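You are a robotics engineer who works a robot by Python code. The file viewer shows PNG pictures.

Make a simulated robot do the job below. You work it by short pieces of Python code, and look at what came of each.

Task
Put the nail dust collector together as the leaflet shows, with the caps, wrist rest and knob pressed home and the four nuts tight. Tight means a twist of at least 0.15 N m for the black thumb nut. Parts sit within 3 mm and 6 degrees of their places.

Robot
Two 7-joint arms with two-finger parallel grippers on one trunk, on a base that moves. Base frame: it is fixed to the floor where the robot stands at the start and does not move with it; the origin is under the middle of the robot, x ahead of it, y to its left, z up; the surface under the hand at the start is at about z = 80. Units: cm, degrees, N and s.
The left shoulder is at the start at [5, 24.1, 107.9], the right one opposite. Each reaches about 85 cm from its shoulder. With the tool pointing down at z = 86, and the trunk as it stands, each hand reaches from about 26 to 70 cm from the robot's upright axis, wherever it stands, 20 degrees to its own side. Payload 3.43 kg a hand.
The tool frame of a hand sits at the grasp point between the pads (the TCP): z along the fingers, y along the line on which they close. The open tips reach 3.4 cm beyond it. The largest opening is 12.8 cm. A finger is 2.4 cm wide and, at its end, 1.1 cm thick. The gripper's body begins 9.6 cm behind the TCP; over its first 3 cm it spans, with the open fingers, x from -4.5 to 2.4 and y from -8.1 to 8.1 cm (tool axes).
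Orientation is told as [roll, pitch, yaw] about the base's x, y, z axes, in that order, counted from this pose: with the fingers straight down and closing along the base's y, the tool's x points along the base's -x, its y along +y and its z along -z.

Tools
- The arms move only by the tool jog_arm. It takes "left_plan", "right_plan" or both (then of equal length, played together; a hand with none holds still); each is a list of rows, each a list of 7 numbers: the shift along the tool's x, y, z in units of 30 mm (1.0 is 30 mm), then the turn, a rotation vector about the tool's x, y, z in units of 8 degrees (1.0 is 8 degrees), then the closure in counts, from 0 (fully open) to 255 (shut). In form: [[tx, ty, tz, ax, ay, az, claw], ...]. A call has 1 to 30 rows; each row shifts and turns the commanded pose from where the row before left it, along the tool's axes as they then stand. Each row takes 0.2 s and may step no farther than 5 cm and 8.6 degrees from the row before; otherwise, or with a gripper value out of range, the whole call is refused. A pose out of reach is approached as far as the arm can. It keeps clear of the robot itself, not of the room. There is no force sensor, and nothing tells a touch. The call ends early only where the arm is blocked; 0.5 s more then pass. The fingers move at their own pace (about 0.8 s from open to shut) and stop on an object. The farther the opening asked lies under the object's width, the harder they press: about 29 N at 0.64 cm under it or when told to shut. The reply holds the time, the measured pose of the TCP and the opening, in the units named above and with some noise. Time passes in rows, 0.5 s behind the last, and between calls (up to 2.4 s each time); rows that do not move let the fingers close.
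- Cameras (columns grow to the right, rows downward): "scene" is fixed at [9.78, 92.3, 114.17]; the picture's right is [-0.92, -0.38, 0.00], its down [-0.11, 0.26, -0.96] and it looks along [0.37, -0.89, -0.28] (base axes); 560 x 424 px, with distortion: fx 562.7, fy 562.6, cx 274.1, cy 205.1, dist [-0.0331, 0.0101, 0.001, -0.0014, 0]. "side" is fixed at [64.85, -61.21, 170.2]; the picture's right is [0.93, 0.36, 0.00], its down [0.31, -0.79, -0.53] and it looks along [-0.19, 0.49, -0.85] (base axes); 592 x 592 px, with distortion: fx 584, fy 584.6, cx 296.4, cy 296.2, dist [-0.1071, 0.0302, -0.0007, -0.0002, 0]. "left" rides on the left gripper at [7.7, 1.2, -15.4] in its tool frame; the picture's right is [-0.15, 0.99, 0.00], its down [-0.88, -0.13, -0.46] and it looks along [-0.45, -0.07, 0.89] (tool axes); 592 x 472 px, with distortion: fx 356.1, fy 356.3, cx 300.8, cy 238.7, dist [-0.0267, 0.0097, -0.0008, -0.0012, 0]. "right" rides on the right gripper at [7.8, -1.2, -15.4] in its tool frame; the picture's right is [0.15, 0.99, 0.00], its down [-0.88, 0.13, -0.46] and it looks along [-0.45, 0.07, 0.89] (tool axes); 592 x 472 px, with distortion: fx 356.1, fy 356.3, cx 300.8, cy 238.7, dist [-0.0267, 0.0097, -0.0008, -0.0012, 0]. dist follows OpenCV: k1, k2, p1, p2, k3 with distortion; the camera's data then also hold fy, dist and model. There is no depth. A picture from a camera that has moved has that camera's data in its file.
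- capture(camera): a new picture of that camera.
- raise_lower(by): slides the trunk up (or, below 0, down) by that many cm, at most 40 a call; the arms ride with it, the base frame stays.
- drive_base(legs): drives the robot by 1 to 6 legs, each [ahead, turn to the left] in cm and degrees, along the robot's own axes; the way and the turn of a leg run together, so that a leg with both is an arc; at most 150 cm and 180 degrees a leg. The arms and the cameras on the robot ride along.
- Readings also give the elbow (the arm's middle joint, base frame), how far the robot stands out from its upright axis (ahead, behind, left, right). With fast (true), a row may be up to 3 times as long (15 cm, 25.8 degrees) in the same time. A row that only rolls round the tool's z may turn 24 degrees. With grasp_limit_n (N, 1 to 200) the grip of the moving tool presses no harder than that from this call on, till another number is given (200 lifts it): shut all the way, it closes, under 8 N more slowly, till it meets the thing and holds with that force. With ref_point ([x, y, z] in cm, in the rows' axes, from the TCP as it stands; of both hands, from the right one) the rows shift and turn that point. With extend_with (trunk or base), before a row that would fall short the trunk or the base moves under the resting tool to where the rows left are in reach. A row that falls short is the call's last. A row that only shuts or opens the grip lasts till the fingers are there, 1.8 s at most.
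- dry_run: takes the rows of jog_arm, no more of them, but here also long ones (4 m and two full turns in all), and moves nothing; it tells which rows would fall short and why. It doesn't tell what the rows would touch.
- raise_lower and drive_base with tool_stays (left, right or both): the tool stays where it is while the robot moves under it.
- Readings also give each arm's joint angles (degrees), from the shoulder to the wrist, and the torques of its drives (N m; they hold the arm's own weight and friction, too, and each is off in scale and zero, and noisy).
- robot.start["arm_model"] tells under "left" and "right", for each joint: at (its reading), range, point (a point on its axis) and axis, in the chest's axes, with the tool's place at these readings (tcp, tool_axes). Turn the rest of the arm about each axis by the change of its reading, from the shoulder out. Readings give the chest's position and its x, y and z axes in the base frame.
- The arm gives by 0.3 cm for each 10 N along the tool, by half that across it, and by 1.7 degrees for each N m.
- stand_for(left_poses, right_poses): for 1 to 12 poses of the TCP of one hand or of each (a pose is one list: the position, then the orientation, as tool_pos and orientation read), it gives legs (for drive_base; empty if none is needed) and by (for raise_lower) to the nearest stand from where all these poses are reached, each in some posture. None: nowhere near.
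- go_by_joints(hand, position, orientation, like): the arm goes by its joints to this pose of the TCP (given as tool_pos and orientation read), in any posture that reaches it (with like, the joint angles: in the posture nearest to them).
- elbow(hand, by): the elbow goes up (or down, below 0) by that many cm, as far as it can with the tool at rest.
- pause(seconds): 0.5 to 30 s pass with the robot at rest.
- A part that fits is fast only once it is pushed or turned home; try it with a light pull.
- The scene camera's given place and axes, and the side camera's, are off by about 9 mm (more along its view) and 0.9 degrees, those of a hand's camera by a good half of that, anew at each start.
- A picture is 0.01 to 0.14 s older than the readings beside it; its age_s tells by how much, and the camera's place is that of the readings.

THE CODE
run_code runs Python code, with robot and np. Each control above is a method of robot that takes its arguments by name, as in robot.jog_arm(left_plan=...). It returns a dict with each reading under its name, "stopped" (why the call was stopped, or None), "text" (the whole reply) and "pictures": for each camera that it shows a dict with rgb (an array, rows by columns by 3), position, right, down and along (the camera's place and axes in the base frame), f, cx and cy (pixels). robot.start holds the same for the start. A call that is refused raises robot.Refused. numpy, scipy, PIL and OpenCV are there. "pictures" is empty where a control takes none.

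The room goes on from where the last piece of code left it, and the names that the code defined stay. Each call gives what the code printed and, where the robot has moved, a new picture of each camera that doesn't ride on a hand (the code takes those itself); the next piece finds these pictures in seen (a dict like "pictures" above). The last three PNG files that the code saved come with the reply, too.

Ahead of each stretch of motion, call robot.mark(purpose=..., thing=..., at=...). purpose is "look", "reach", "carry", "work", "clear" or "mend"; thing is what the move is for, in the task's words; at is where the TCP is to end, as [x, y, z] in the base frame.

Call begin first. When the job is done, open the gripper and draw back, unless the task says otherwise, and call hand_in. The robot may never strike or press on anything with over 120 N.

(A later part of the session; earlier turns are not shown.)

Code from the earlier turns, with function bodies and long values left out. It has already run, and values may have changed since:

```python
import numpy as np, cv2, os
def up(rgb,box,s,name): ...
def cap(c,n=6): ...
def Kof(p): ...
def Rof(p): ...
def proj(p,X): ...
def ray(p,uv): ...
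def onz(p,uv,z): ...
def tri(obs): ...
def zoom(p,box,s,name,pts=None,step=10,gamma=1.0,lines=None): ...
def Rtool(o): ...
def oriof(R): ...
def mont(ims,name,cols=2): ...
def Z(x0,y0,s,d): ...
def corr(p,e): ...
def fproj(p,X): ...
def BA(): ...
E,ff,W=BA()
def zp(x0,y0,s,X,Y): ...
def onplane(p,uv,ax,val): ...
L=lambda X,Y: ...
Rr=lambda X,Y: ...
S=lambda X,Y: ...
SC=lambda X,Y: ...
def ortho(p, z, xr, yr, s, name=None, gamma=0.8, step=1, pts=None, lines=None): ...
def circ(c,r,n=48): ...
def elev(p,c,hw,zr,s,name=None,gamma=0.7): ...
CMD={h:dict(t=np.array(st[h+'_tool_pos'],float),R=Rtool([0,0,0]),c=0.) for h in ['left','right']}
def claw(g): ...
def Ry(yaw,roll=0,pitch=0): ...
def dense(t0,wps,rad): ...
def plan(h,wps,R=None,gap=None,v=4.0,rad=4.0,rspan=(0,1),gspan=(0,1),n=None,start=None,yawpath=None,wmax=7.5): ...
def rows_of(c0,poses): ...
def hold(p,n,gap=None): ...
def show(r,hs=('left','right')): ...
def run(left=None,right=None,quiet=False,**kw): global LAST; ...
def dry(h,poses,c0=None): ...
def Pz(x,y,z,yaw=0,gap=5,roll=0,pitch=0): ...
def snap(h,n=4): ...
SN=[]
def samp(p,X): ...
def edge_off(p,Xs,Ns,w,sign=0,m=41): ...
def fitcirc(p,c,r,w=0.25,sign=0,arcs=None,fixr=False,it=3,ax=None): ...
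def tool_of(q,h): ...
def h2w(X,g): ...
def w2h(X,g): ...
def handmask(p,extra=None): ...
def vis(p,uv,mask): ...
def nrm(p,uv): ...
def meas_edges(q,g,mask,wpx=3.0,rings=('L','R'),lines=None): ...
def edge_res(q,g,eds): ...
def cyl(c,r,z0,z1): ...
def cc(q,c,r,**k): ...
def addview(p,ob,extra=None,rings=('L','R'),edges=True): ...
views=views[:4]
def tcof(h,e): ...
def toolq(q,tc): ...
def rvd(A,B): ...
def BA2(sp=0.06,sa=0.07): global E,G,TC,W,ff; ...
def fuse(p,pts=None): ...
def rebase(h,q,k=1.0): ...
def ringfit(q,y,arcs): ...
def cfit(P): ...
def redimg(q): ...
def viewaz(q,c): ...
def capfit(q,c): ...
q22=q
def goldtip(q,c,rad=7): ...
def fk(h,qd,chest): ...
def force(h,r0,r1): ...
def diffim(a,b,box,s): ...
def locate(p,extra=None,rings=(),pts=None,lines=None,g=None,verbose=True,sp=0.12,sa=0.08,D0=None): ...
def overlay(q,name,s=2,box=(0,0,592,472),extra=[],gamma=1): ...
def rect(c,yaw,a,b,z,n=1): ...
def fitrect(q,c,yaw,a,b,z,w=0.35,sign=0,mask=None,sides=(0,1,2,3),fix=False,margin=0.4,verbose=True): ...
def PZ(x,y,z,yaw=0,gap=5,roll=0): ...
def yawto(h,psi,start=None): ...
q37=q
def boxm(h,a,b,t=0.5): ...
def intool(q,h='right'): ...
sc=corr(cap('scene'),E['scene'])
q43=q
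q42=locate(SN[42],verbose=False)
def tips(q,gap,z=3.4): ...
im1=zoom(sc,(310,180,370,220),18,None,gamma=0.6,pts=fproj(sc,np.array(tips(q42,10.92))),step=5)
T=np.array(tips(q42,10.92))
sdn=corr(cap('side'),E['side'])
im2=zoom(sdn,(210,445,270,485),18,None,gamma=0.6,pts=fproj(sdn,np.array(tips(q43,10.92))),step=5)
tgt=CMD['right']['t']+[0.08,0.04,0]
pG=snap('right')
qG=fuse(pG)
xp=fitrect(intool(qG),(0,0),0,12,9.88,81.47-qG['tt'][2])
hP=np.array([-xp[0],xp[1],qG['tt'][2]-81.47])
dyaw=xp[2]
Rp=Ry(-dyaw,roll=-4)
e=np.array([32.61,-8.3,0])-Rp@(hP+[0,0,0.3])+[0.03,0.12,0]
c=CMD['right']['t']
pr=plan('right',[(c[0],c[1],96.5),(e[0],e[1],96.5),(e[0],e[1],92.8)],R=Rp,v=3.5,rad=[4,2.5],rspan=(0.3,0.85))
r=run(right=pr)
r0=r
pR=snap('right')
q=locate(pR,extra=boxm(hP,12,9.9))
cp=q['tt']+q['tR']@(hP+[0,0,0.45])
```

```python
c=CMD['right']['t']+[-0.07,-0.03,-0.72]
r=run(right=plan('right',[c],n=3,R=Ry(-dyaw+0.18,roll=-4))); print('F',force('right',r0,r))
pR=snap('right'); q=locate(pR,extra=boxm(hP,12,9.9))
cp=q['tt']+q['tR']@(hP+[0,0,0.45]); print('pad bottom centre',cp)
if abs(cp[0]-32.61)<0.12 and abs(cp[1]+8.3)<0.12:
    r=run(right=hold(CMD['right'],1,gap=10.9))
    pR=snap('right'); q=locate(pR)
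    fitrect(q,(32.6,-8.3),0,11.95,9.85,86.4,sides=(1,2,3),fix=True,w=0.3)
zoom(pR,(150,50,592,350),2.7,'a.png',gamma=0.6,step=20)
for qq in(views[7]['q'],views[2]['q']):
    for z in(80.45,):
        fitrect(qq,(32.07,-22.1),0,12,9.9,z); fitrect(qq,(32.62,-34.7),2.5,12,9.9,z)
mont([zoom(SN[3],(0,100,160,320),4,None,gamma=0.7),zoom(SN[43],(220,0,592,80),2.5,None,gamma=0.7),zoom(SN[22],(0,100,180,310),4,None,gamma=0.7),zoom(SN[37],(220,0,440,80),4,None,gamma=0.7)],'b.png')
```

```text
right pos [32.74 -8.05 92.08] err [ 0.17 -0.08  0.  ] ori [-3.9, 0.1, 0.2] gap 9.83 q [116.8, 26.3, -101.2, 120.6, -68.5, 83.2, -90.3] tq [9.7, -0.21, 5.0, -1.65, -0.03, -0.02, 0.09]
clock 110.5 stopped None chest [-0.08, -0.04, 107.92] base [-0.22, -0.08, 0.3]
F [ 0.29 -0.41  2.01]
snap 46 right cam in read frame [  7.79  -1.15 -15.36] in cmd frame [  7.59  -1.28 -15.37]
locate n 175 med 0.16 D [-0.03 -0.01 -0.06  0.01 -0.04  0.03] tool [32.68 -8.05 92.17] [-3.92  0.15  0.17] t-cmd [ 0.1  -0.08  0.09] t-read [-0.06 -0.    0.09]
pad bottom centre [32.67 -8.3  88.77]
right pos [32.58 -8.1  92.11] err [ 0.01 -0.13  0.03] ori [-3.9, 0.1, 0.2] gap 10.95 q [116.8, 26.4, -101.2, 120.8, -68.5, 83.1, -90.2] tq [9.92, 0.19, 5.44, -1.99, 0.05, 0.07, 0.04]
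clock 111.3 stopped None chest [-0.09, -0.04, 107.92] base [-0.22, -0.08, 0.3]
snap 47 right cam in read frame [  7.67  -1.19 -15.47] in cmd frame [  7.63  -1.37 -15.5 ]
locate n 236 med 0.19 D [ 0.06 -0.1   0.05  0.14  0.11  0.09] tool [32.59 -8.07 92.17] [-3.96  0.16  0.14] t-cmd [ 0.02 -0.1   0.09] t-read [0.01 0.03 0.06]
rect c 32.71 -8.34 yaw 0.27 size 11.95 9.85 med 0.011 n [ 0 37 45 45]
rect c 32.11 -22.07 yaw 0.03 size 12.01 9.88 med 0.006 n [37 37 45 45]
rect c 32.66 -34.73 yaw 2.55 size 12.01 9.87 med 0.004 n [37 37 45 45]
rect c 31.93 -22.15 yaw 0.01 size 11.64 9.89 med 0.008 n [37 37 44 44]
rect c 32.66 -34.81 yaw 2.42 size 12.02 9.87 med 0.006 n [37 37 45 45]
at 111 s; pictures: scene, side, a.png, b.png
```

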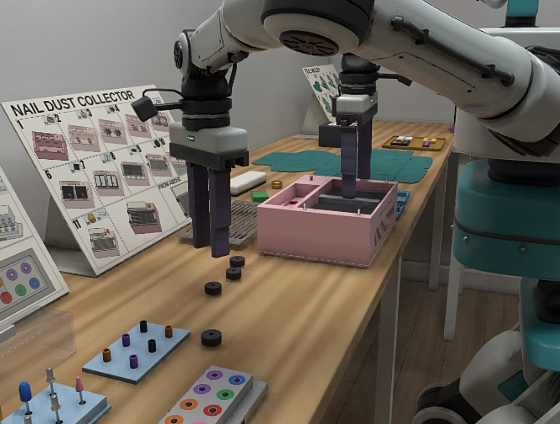

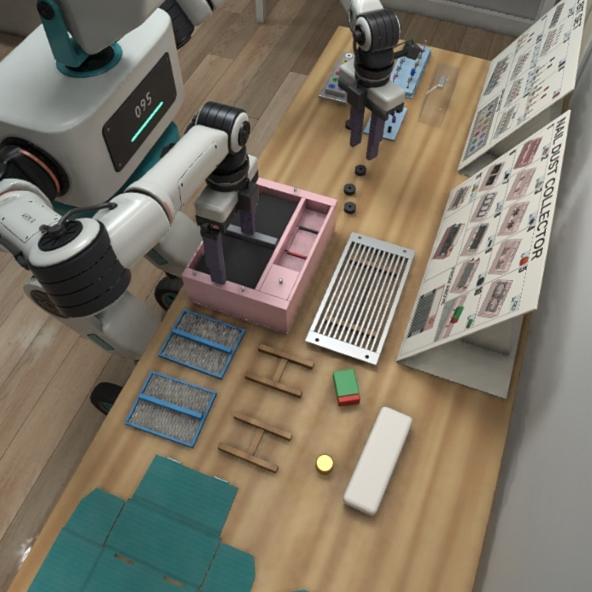

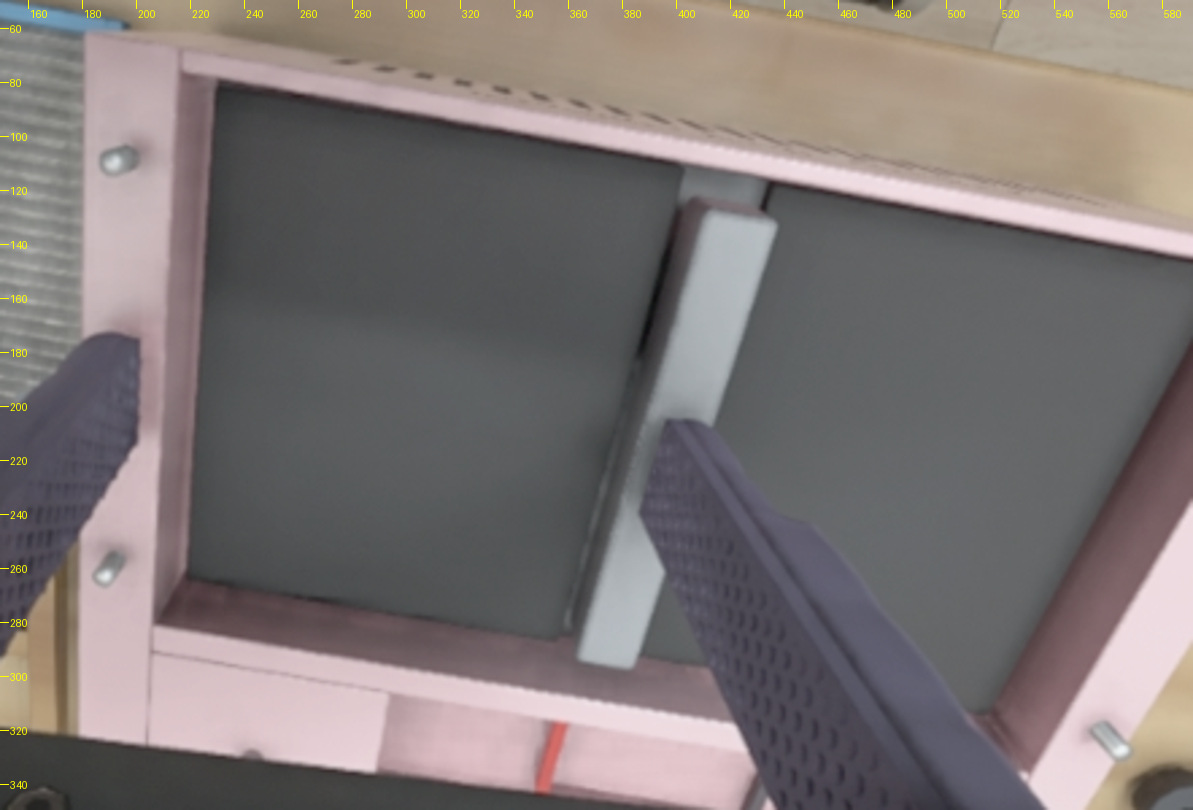

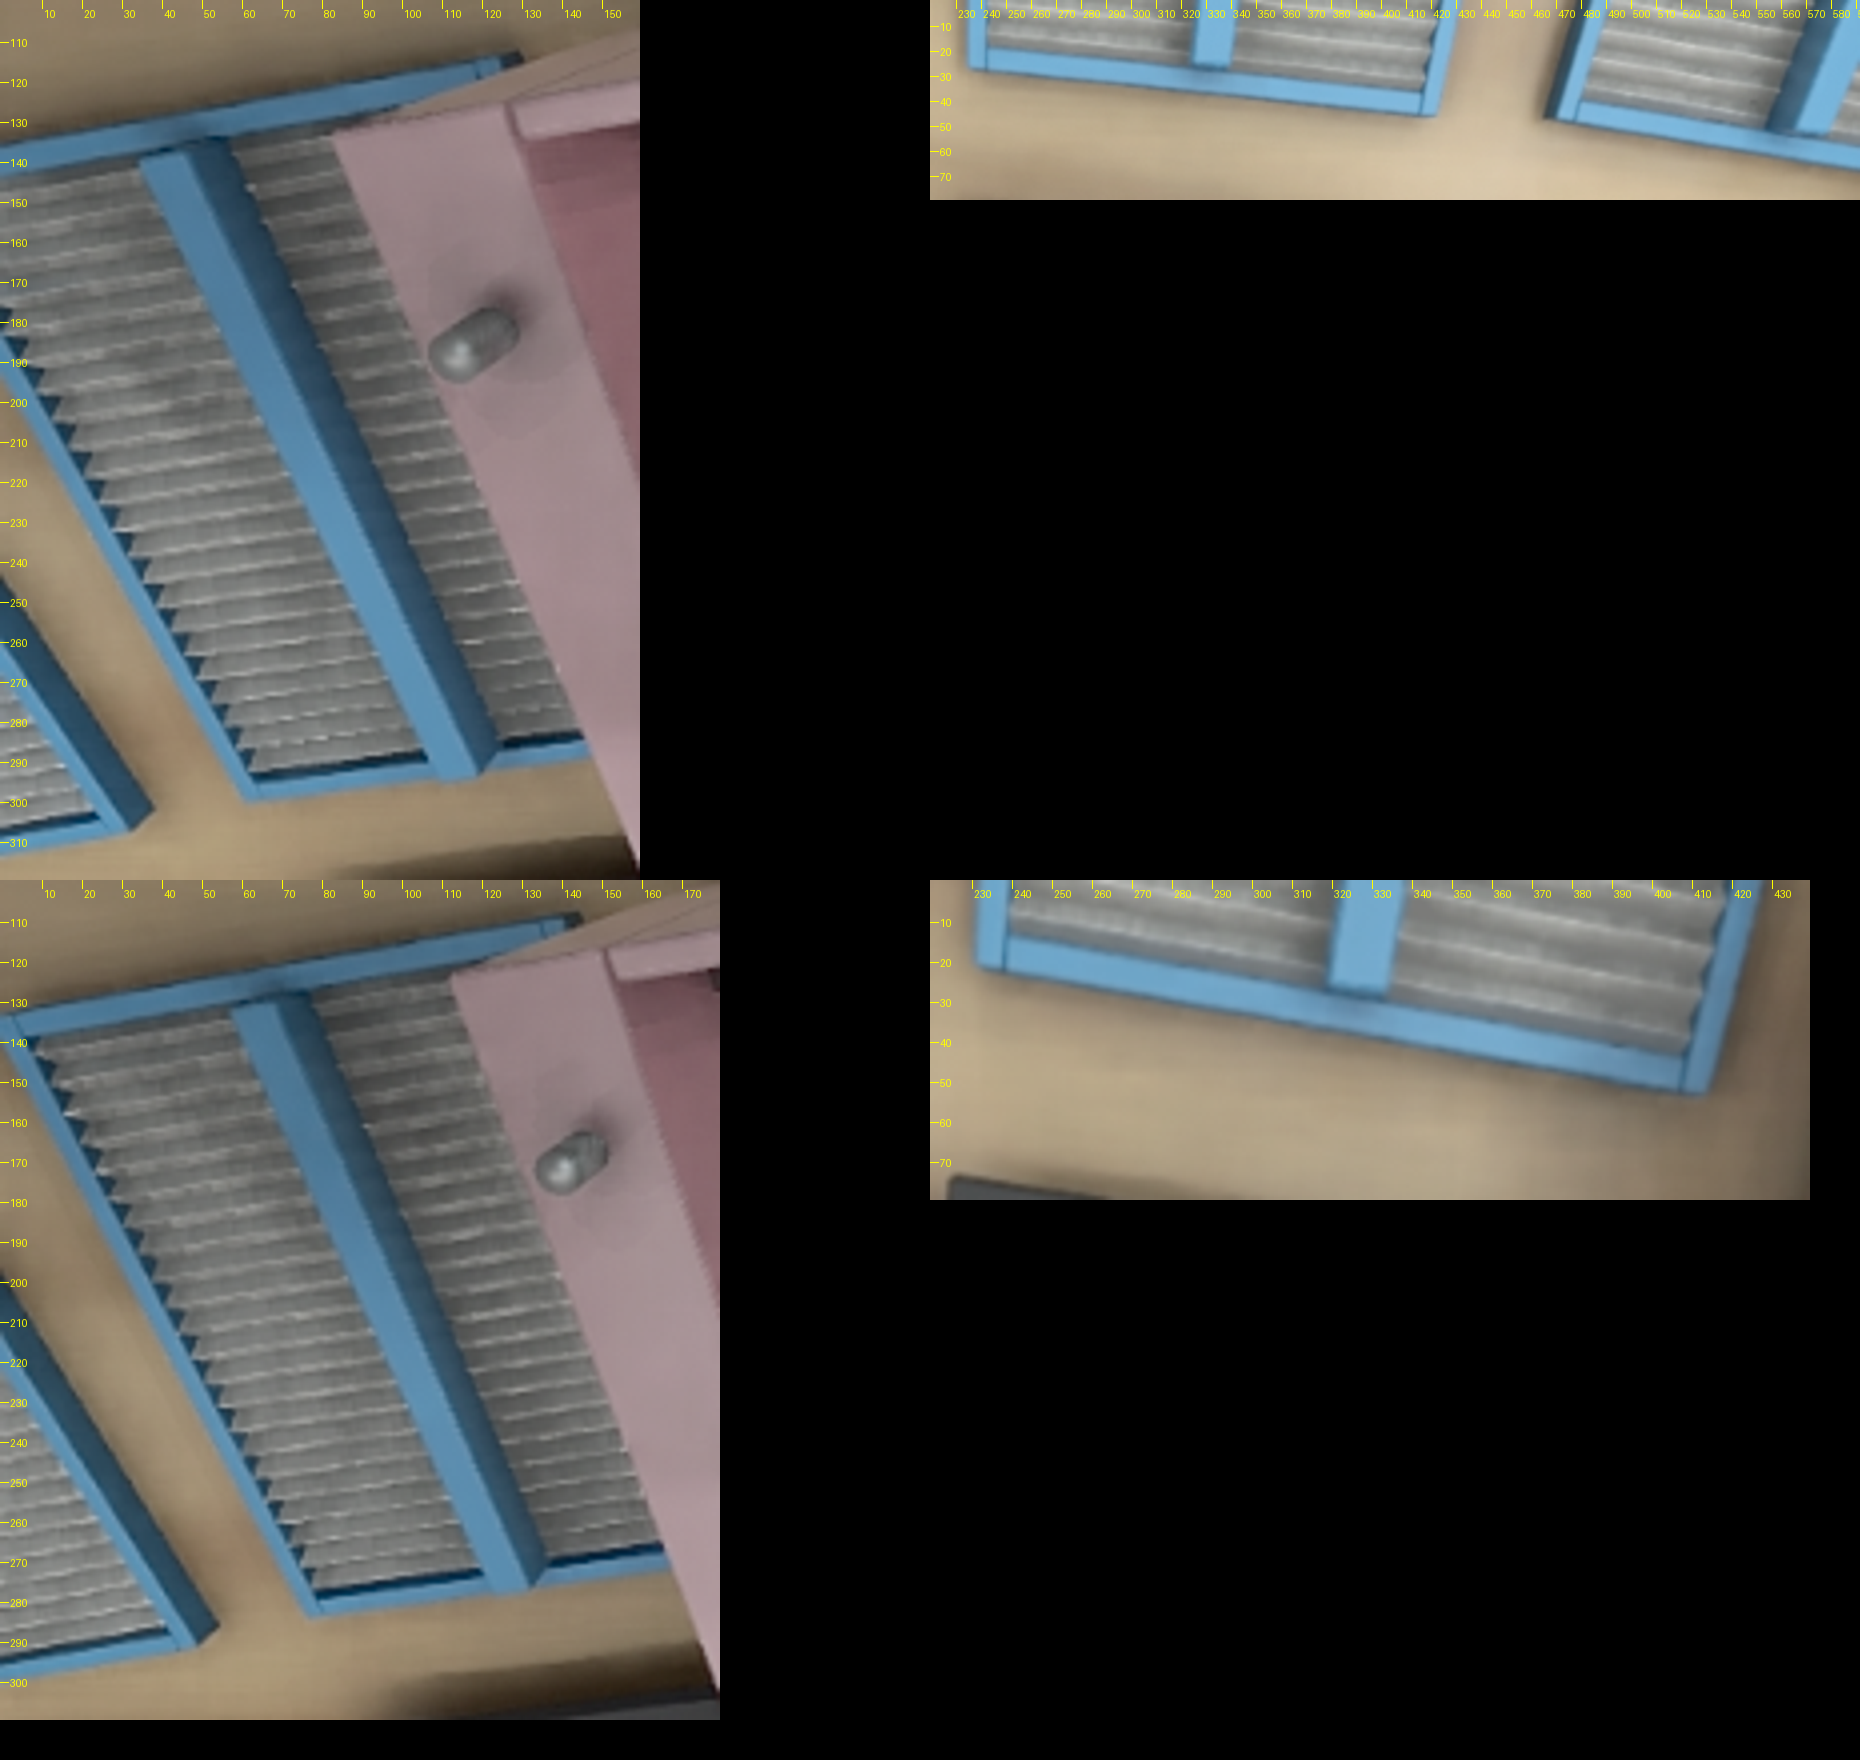

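```python
for a,b in[((310,735),(48,87)),((492,712),(399,110)),((530,707),(457,118))]:
    print(tri([(q22,zp(0,100,4,*a)),(q37,zp(220,0,4,*b))]))
robot.mark(purpose='reach',thing='first blue filter',at=[32.1,-22.12,84.5])
c=CMD['right']['t']
pr=plan('right',[(c[0],c[1],96),(32.1,-22.05,96),(32.1,-22.05,86.8)],R=Ry(0),v=3.6,rad=[2,4],rspan=(0.1,0.8),gap=2.8,gspan=(0.08,0.6))
r=run(right=pr)
pR=snap('right'); q=locate(pR)
xp=fitrect(q,(32.1,-22.12),0,12,9.88,80.6)
zoom(pR,(0,0,592,472),2,'a.png',step=50)
```

```text
(array([ 38.08, -27.04,  80.44]), [array([0.5, 0.2]), array([-0.4, -0.7])])
(array([ 37.66, -22.52,  81.34]), [array([1. , 0.6]), array([-0.9, -1.6])])
(array([ 37.65, -21.77,  81.34]), [array([0.8, 0.4]), array([-0.6, -1.2])])
right pos [ 31.99 -22.3   86.77] err [-0.11 -0.25 -0.03] ori [0.0, 0.3, 0.0] gap 6.95 q [110.8, 60.1, -107.3, 134.3, -81.8, 83.6, -107.8] tq [7.79, -2.79, 5.14, -0.41, 0.0, -0.08, 0.11]
clock 113.8 stopped None chest [-0.09, -0.04, 107.87] base [-0.22, -0.08, 0.3]
snap 48 right cam in read frame [  7.55  -0.93 -15.35] in cmd frame [  7.58  -1.18 -15.36]
locate n 44 med 0.14 D [-0.   -0.12  0.09 -0.04  0.01  0.06] tool [ 32.15 -22.06  86.68] [ 0.    0.28 -0.05] t-cmd [ 0.05 -0.01 -0.12] t-read [ 0.16  0.24 -0.09]
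rect c 32.03 -22.10 yaw -0.10 size 11.90 9.78 med 0.004 n [36 35 20 22]
at 115 s; pictures: scene, side, a.png
```

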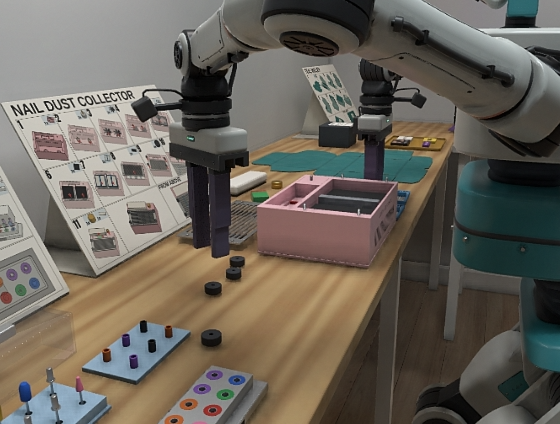

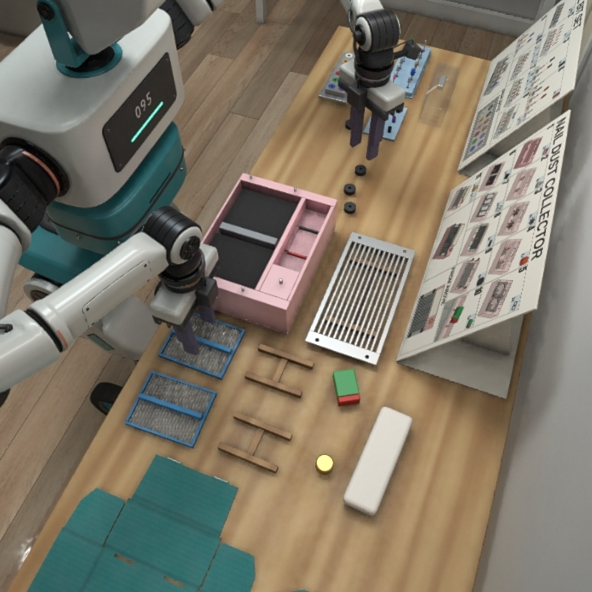

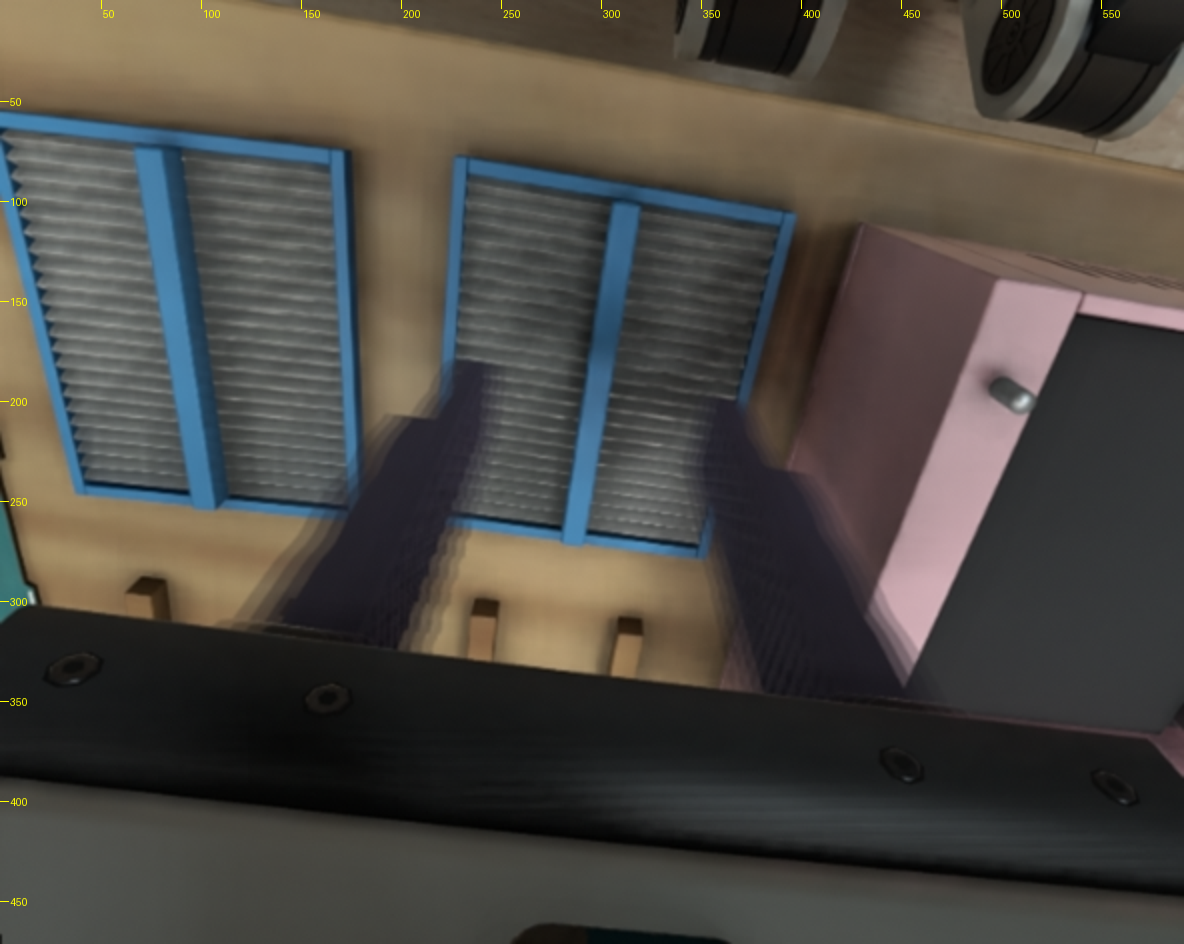

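```python
tgt=CMD['right']['t']+[-0.05,-0.04,0]; tgt[2]=84.42
pr=plan('right',[tgt],v=1.3,R=Ry(0,pitch=-0.15)); pr+=hold(pr[-1],1,gap=0)
r=run(right=pr,grasp_limit_n=200)
pG=snap('right'); qG=locate(pG)
xp=fitrect(intool(qG),(0,0),0,12,9.88,80.44-qG['tt'][2])
hP=np.array([-xp[0],xp[1],qG['tt'][2]-80.44]); dyaw=xp[2]; print(hP,dyaw)
robot.mark(purpose='carry',thing='first blue filter',at=[32.6,3.4,90.8])
Rp=Ry(-dyaw,pitch=-0.1)
e=np.array([32.61,3.41,0])-Rp@hP+[0,0.1,0]
c=CMD['right']['t']
pr=plan('right',[(c[0],c[1]-0.2,97),(e[0],e[1],97),(e[0],e[1],93.5)],R=Rp,v=3.5,rad=[2.5,2.5])
r=run(right=pr); r0=r
pR=snap('right')
q=locate(pR,extra=boxm(hP,12.1,10,0.6))
xp2=fitrect(intool(q),xp[:2],dyaw,xp[3],xp[4],-hP[2],w=0.15)
cp=q['tt']+q['tR']@(hP+[0,0,0.6]); print('filter bottom centre',cp,'yaw',dyaw+oriof(q['tR'])[2])
overlay(q,'a.png')
zoom(pG,(0,0,592,472),2,'b.png',step=50)
```

```text
right pos [ 32.1  -22.22  84.43] err [ 0.05 -0.13  0.01] ori [-0.2, -0.3, 0.0] gap 0.7 q [107.5, 60.1, -109.1, 135.1, -86.9, 81.2, -106.6] tq [7.78, -2.43, 4.7, -0.22, 0.03, 0.13, 0.11]
clock 117.2 stopped None chest [-0.09, -0.03, 107.87] base [-0.22, -0.08, 0.3]
snap 49 right cam in read frame [  7.67  -1.14 -15.47] in cmd frame [  7.66  -1.22 -15.46]
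locate n 42 med 0.13 D [ 0.13 -0.16  0.16 -0.    0.05  0.04] tool [ 32.11 -22.06  84.37] [-0.18 -0.29 -0.  ] t-cmd [ 0.06  0.03 -0.05] t-read [ 0.01  0.16 -0.06]
rect c -0.02 0.02 yaw -0.01 size 12.00 9.88 med 0.006 n [37  0 42 32]
[0.02 0.02 3.93] -0.01414904837000672
right pos [32.46  3.31 93.5 ] err [-0.16 -0.18  0.  ] ori [-0.1, -0.2, 0.0] gap 0.7 q [117.1, 7.8, -97.8, 106.2, -65.2, 79.5, -85.8] tq [10.27, 2.32, 5.87, -2.09, -0.01, -0.07, 0.08]
clock 120.7 stopped None chest [0.03, 0.1, 107.88] base [-0.22, -0.08, 0.3]
snap 50 right cam in read frame [  7.71  -1.07 -15.45] in cmd frame [  7.9   -1.22 -15.43]
locate n 198 med 0.19 D [-0.05  0.01  0.01 -0.03  0.05  0.  ] tool [32.54  3.37 93.63] [-0.1  -0.17 -0.08] t-cmd [-0.08 -0.12  0.13] t-read [0.08 0.06 0.13]
rect c -0.07 0.02 yaw -0.06 size 12.00 9.87 med 0.007 n [37  0 42 32]
filter bottom centre [32.53  3.38 89.1 ] yaw -0.09301876089937443
at 121 s; pictures: scene, side, a.png, b.png
```

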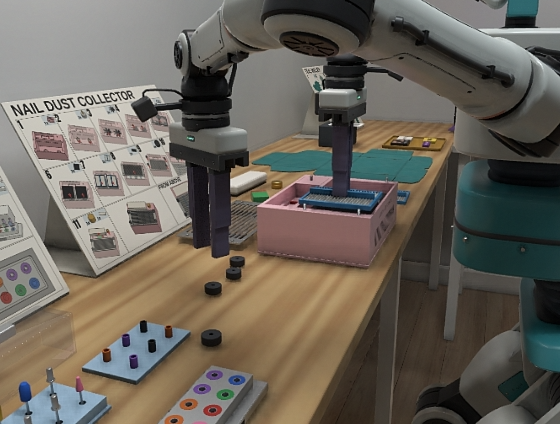

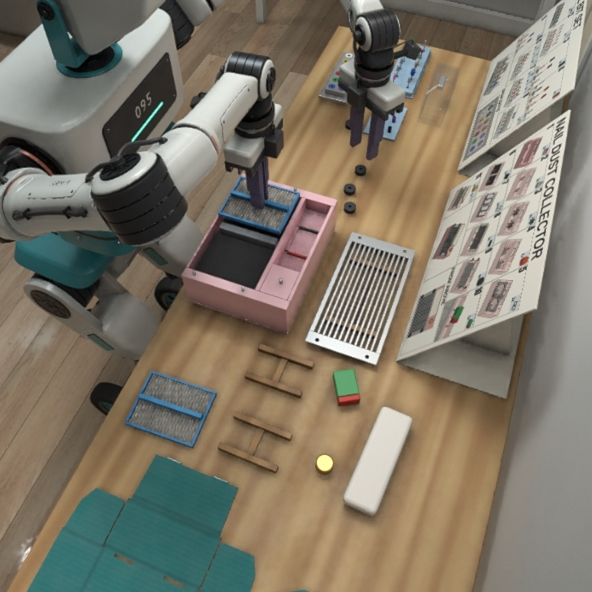

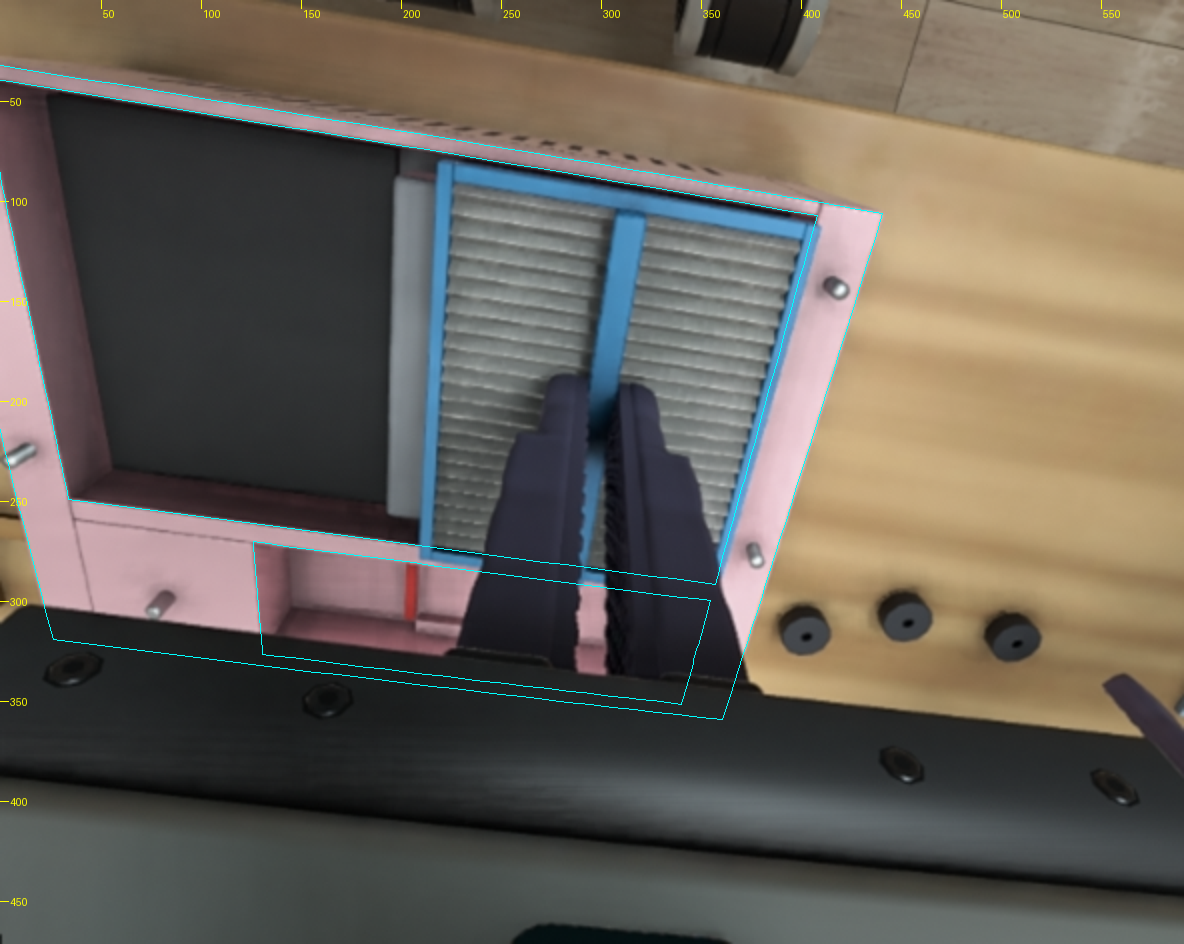

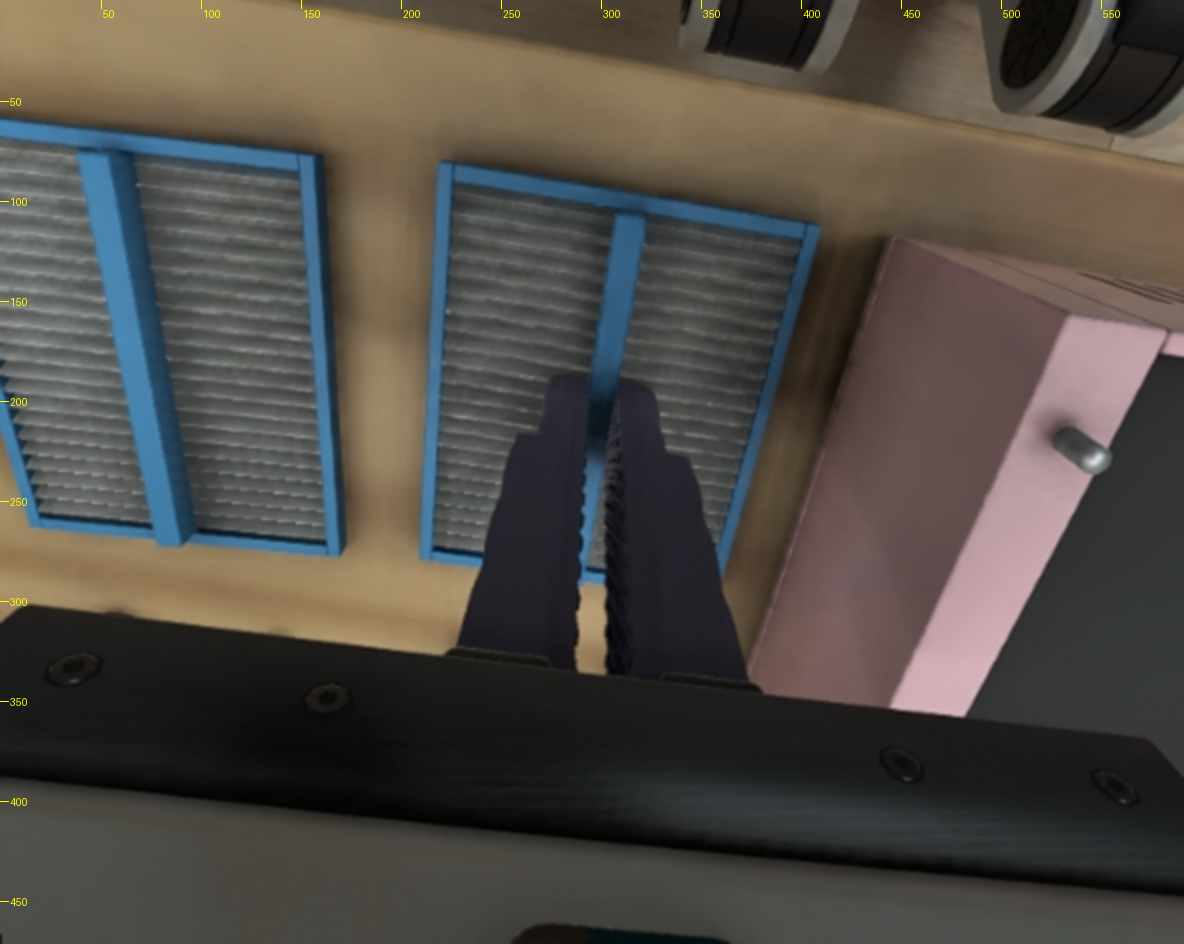

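```python
c=CMD['right']['t']+[0.06,0.0,0]
pr=plan('right',[c+[0,0,-0.4],c+[0,0,-2.82]],v=0.55,rad=0.2)
r=run(right=pr); print('F',force('right',r0,r))
pR=snap('right'); q=locate(pR)
xp2=fitrect(intool(q),xp[:2],dyaw,xp[3],xp[4],-hP[2],w=0.15)
cp=q['tt']+q['tR']@(hP+[0,0,0.6]); print('filter bottom centre',cp)
zoom(pR,(0,0,592,472),2,'b.png',step=50)
```

```text
right pos [32.68  3.33 91.07] err [-0.   -0.16  0.39] ori [-0.1, -0.2, 0.0] gap 0.7 q [115.4, 7.2, -100.8, 106.9, -67.6, 76.4, -85.3] tq [7.82, 0.18, 3.28, -2.06, -0.49, -0.5, 0.02]
clock 122.2 stopped None chest [-0.04, 0.0, 108.01] base [-0.22, -0.08, 0.3]
F [-1.96 -2.17 10.61]
snap 51 right cam in read frame [  7.8   -1.12 -15.34] in cmd frame [  7.82  -1.25 -15.71]
locate n 201 med 0.17 D [-0.06  0.08 -0.05  0.02  0.01  0.08] tool [32.71  3.34 91.17] [-0.07 -0.2  -0.04] t-cmd [ 0.03 -0.15  0.49] t-read [0.03 0.01 0.1 ]
rect c -0.03 0.01 yaw -0.01 size 12.00 9.86 med 0.008 n [37  0 42 32]
filter bottom centre [32.71  3.35 86.64]
at 122 s; pictures: scene, side, b.png
```

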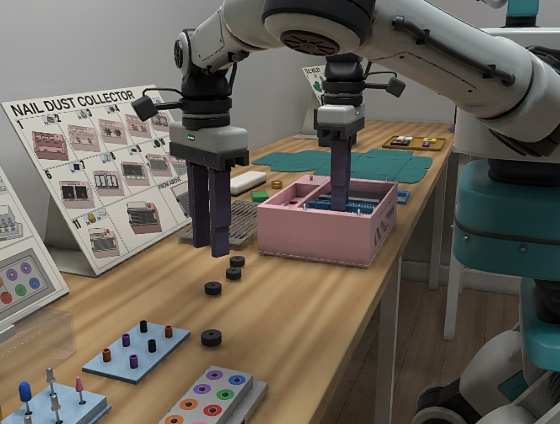

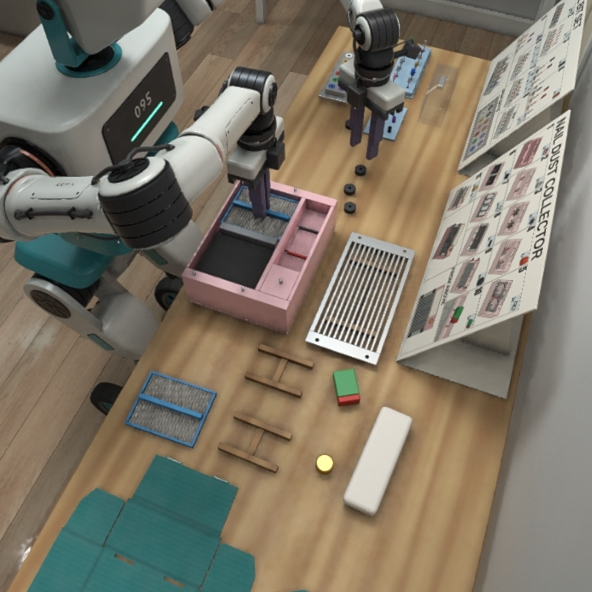

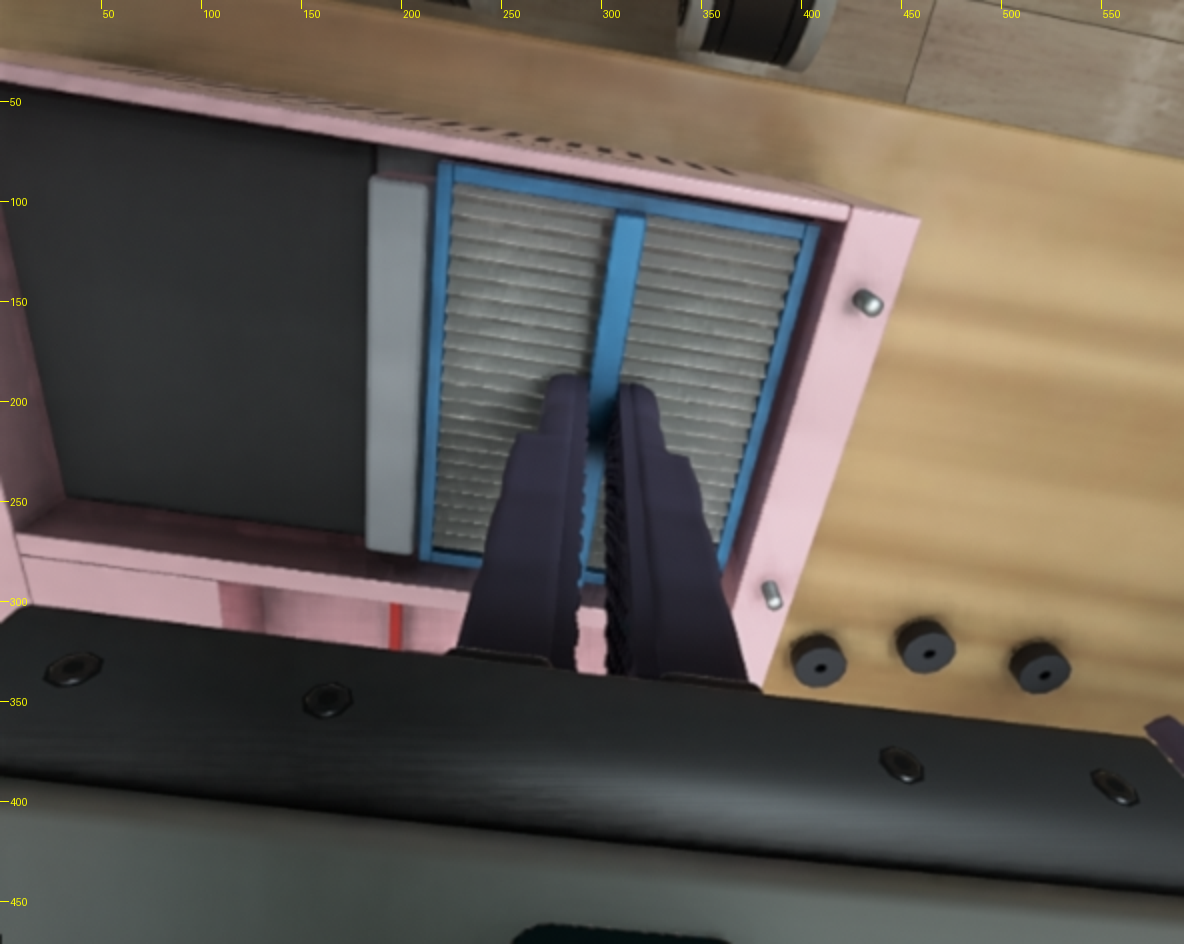

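```python
robot.mark(purpose='clear',thing='first blue filter',at=[32.7,3.4,95])
c=CMD['right']['t']+[0,0,0.3]
pr=plan('right',[c],n=1); pr+=hold(pr[-1],1,gap=2.6)
run(right=pr,quiet=True)
robot.mark(purpose='reach',thing='second blue filter',at=[32.66,-34.77,84.4])
pr=plan('right',[(c[0],c[1],96),(32.66,-34.72,96),(32.66,-34.72,86.6)],R=Ry(2.5),v=4.2,rad=[3,6],rspan=(0.2,0.8))
r=run(right=pr)
pR=snap('right'); q=fuse(pR)
xp=fitrect(q,(32.66,-34.77),2.5,12,9.88,80.44)
zoom(pR,(0,0,592,472),2,'a.png',step=50)
```

```text
right pos [ 32.76 -34.83  86.69] err [ 0.1  -0.11  0.09] ori [-0.2, -0.1, 2.3] gap 2.59 q [110.3, 83.5, -106.7, 129.4, -86.2, 91.4, -136.7] tq [5.28, -2.91, 5.16, 0.15, -0.04, -0.1, 0.01]
clock 126.8 stopped None chest [-0.04, 0.01, 108.12] base [-0.22, -0.08, 0.3]
snap 52 right cam in read frame [  7.78  -0.97 -15.33] in cmd frame [  7.71  -1.   -15.41]
fuse tool [ 32.75 -34.71  86.7 ] [-0.21 -0.06  2.27] t-cmd [0.09 0.01 0.1 ]
rect c 32.66 -34.85 yaw 2.49 size 12.06 9.90 med 0.004 n [37 12 33 27]
at 127 s; pictures: scene, side, a.png
```

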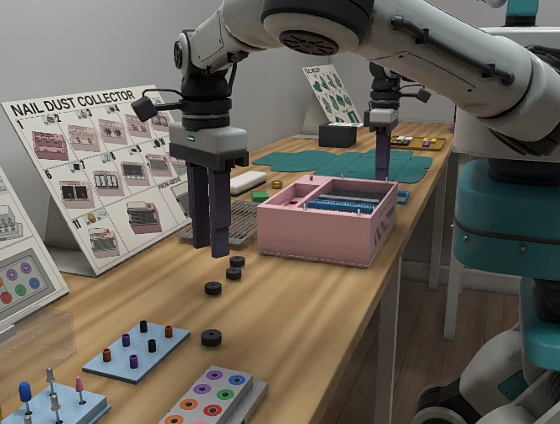

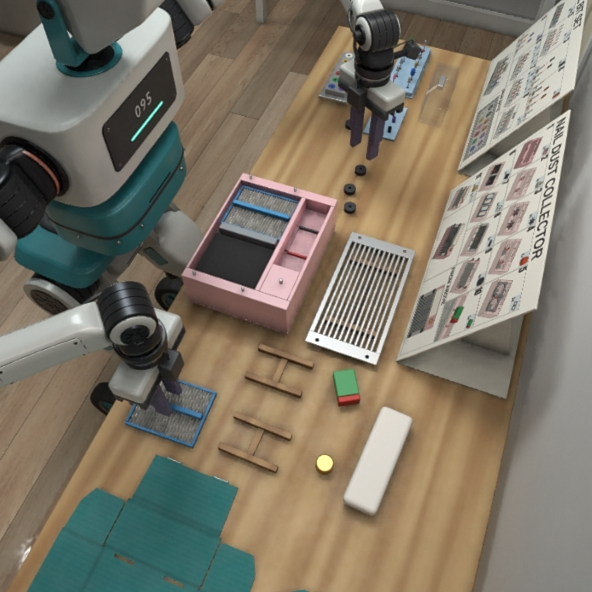

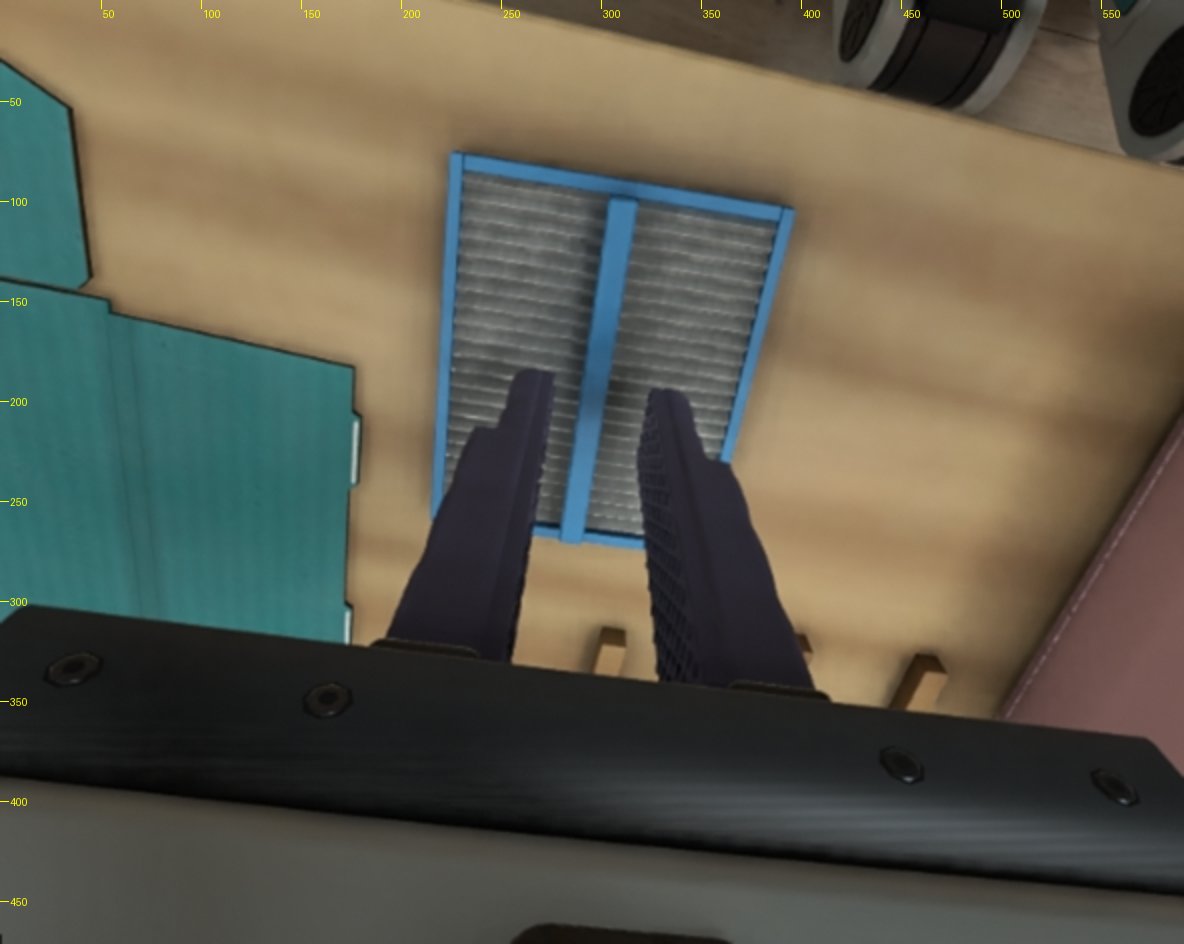

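```python
tgt=CMD['right']['t']+[-0.09,-0.13,0]; tgt[2]=84.38
pr=plan('right',[tgt],v=1.3,R=Ry(2.6)); pr+=hold(pr[-1],1,gap=0)
r=run(right=pr)
pG=snap('right'); qG=fuse(pG)
zf=qG['tt'][2]-80.44
xp=fitrect(intool(qG),(0,0),0,12,9.88,-zf)
hP=np.array([-xp[0],xp[1],zf]); dyaw=xp[2]; print(hP,dyaw)
robot.mark(purpose='carry',thing='second blue filter',at=[32.6,-8.3,91.1])
Rp=Ry(-dyaw)
e=np.array([32.61,-8.31,0])-Rp@hP+[-0.03,0.08,0]
c=CMD['right']['t']
pr=plan('right',[(c[0],c[1],97),(e[0],e[1],97),(e[0],e[1],93.5)],R=Rp,v=3.5,rad=[4,2.5],rspan=(0.2,0.8))
r=run(right=pr); r0=r
pR=snap('right')
q=locate(pR,extra=boxm(hP,12.1,10,0.6))
xp2=fitrect(intool(q),xp[:2],dyaw,xp[3],xp[4],-hP[2],w=0.15)
cp=q['tt']+q['tR']@(hP+[0,0,0.6]); print('filter bottom centre',cp,'yaw',dyaw+oriof(q['tR'])[2])
overlay(q,'a.png')
```

```text
right pos [ 32.53 -35.02  84.34] err [-0.04 -0.17 -0.04] ori [0.0, 0.1, 2.8] gap 0.7 q [107.3, 84.1, -108.3, 129.5, -89.4, 88.2, -137.8] tq [5.96, -3.57, 5.25, -0.42, 0.13, 0.03, 0.05]
clock 128.4 stopped None chest [-0.04, 0.01, 108.12] base [-0.22, -0.08, 0.3]
snap 53 right cam in read frame [  7.66  -0.97 -15.29] in cmd frame [  7.68  -1.16 -15.26]
fuse tool [ 32.58 -34.91  84.32] [-0.11  0.14  2.83] t-cmd [ 0.01 -0.06 -0.06]
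rect c 0.04 0.01 yaw -0.07 size 12.00 9.86 med 0.003 n [37  0 42 32]
[-0.04  0.01  3.88] -0.06593281766990675
right pos [32.47 -8.39 93.59] err [-0.07 -0.15  0.09] ori [-0.1, -0.1, 0.1] gap 0.7 q [118.5, 30.3, -100.2, 122.4, -66.7, 81.4, -92.1] tq [9.88, 0.14, 5.46, -2.06, 0.04, -0.09, 0.06]
clock 131.9 stopped None chest [0.02, -0.05, 107.8] base [-0.22, -0.08, 0.3]
snap 54 right cam in read frame [  7.78  -1.11 -15.22] in cmd frame [  7.87  -1.24 -15.3 ]
locate n 223 med 0.18 D [-0.04  0.01  0.03  0.05  0.06  0.07] tool [32.48 -8.35 93.48] [-0.06 -0.05  0.05] t-cmd [-0.06 -0.11 -0.02] t-read [ 0.01  0.04 -0.11]
rect c 0.01 -0.01 yaw 0.02 size 12.00 9.89 med 0.007 n [37  0 42 32]
filter bottom centre [32.53 -8.34 89.  ] yaw -0.01972766510124272
at 132 s; pictures: scene, side, a.png
```

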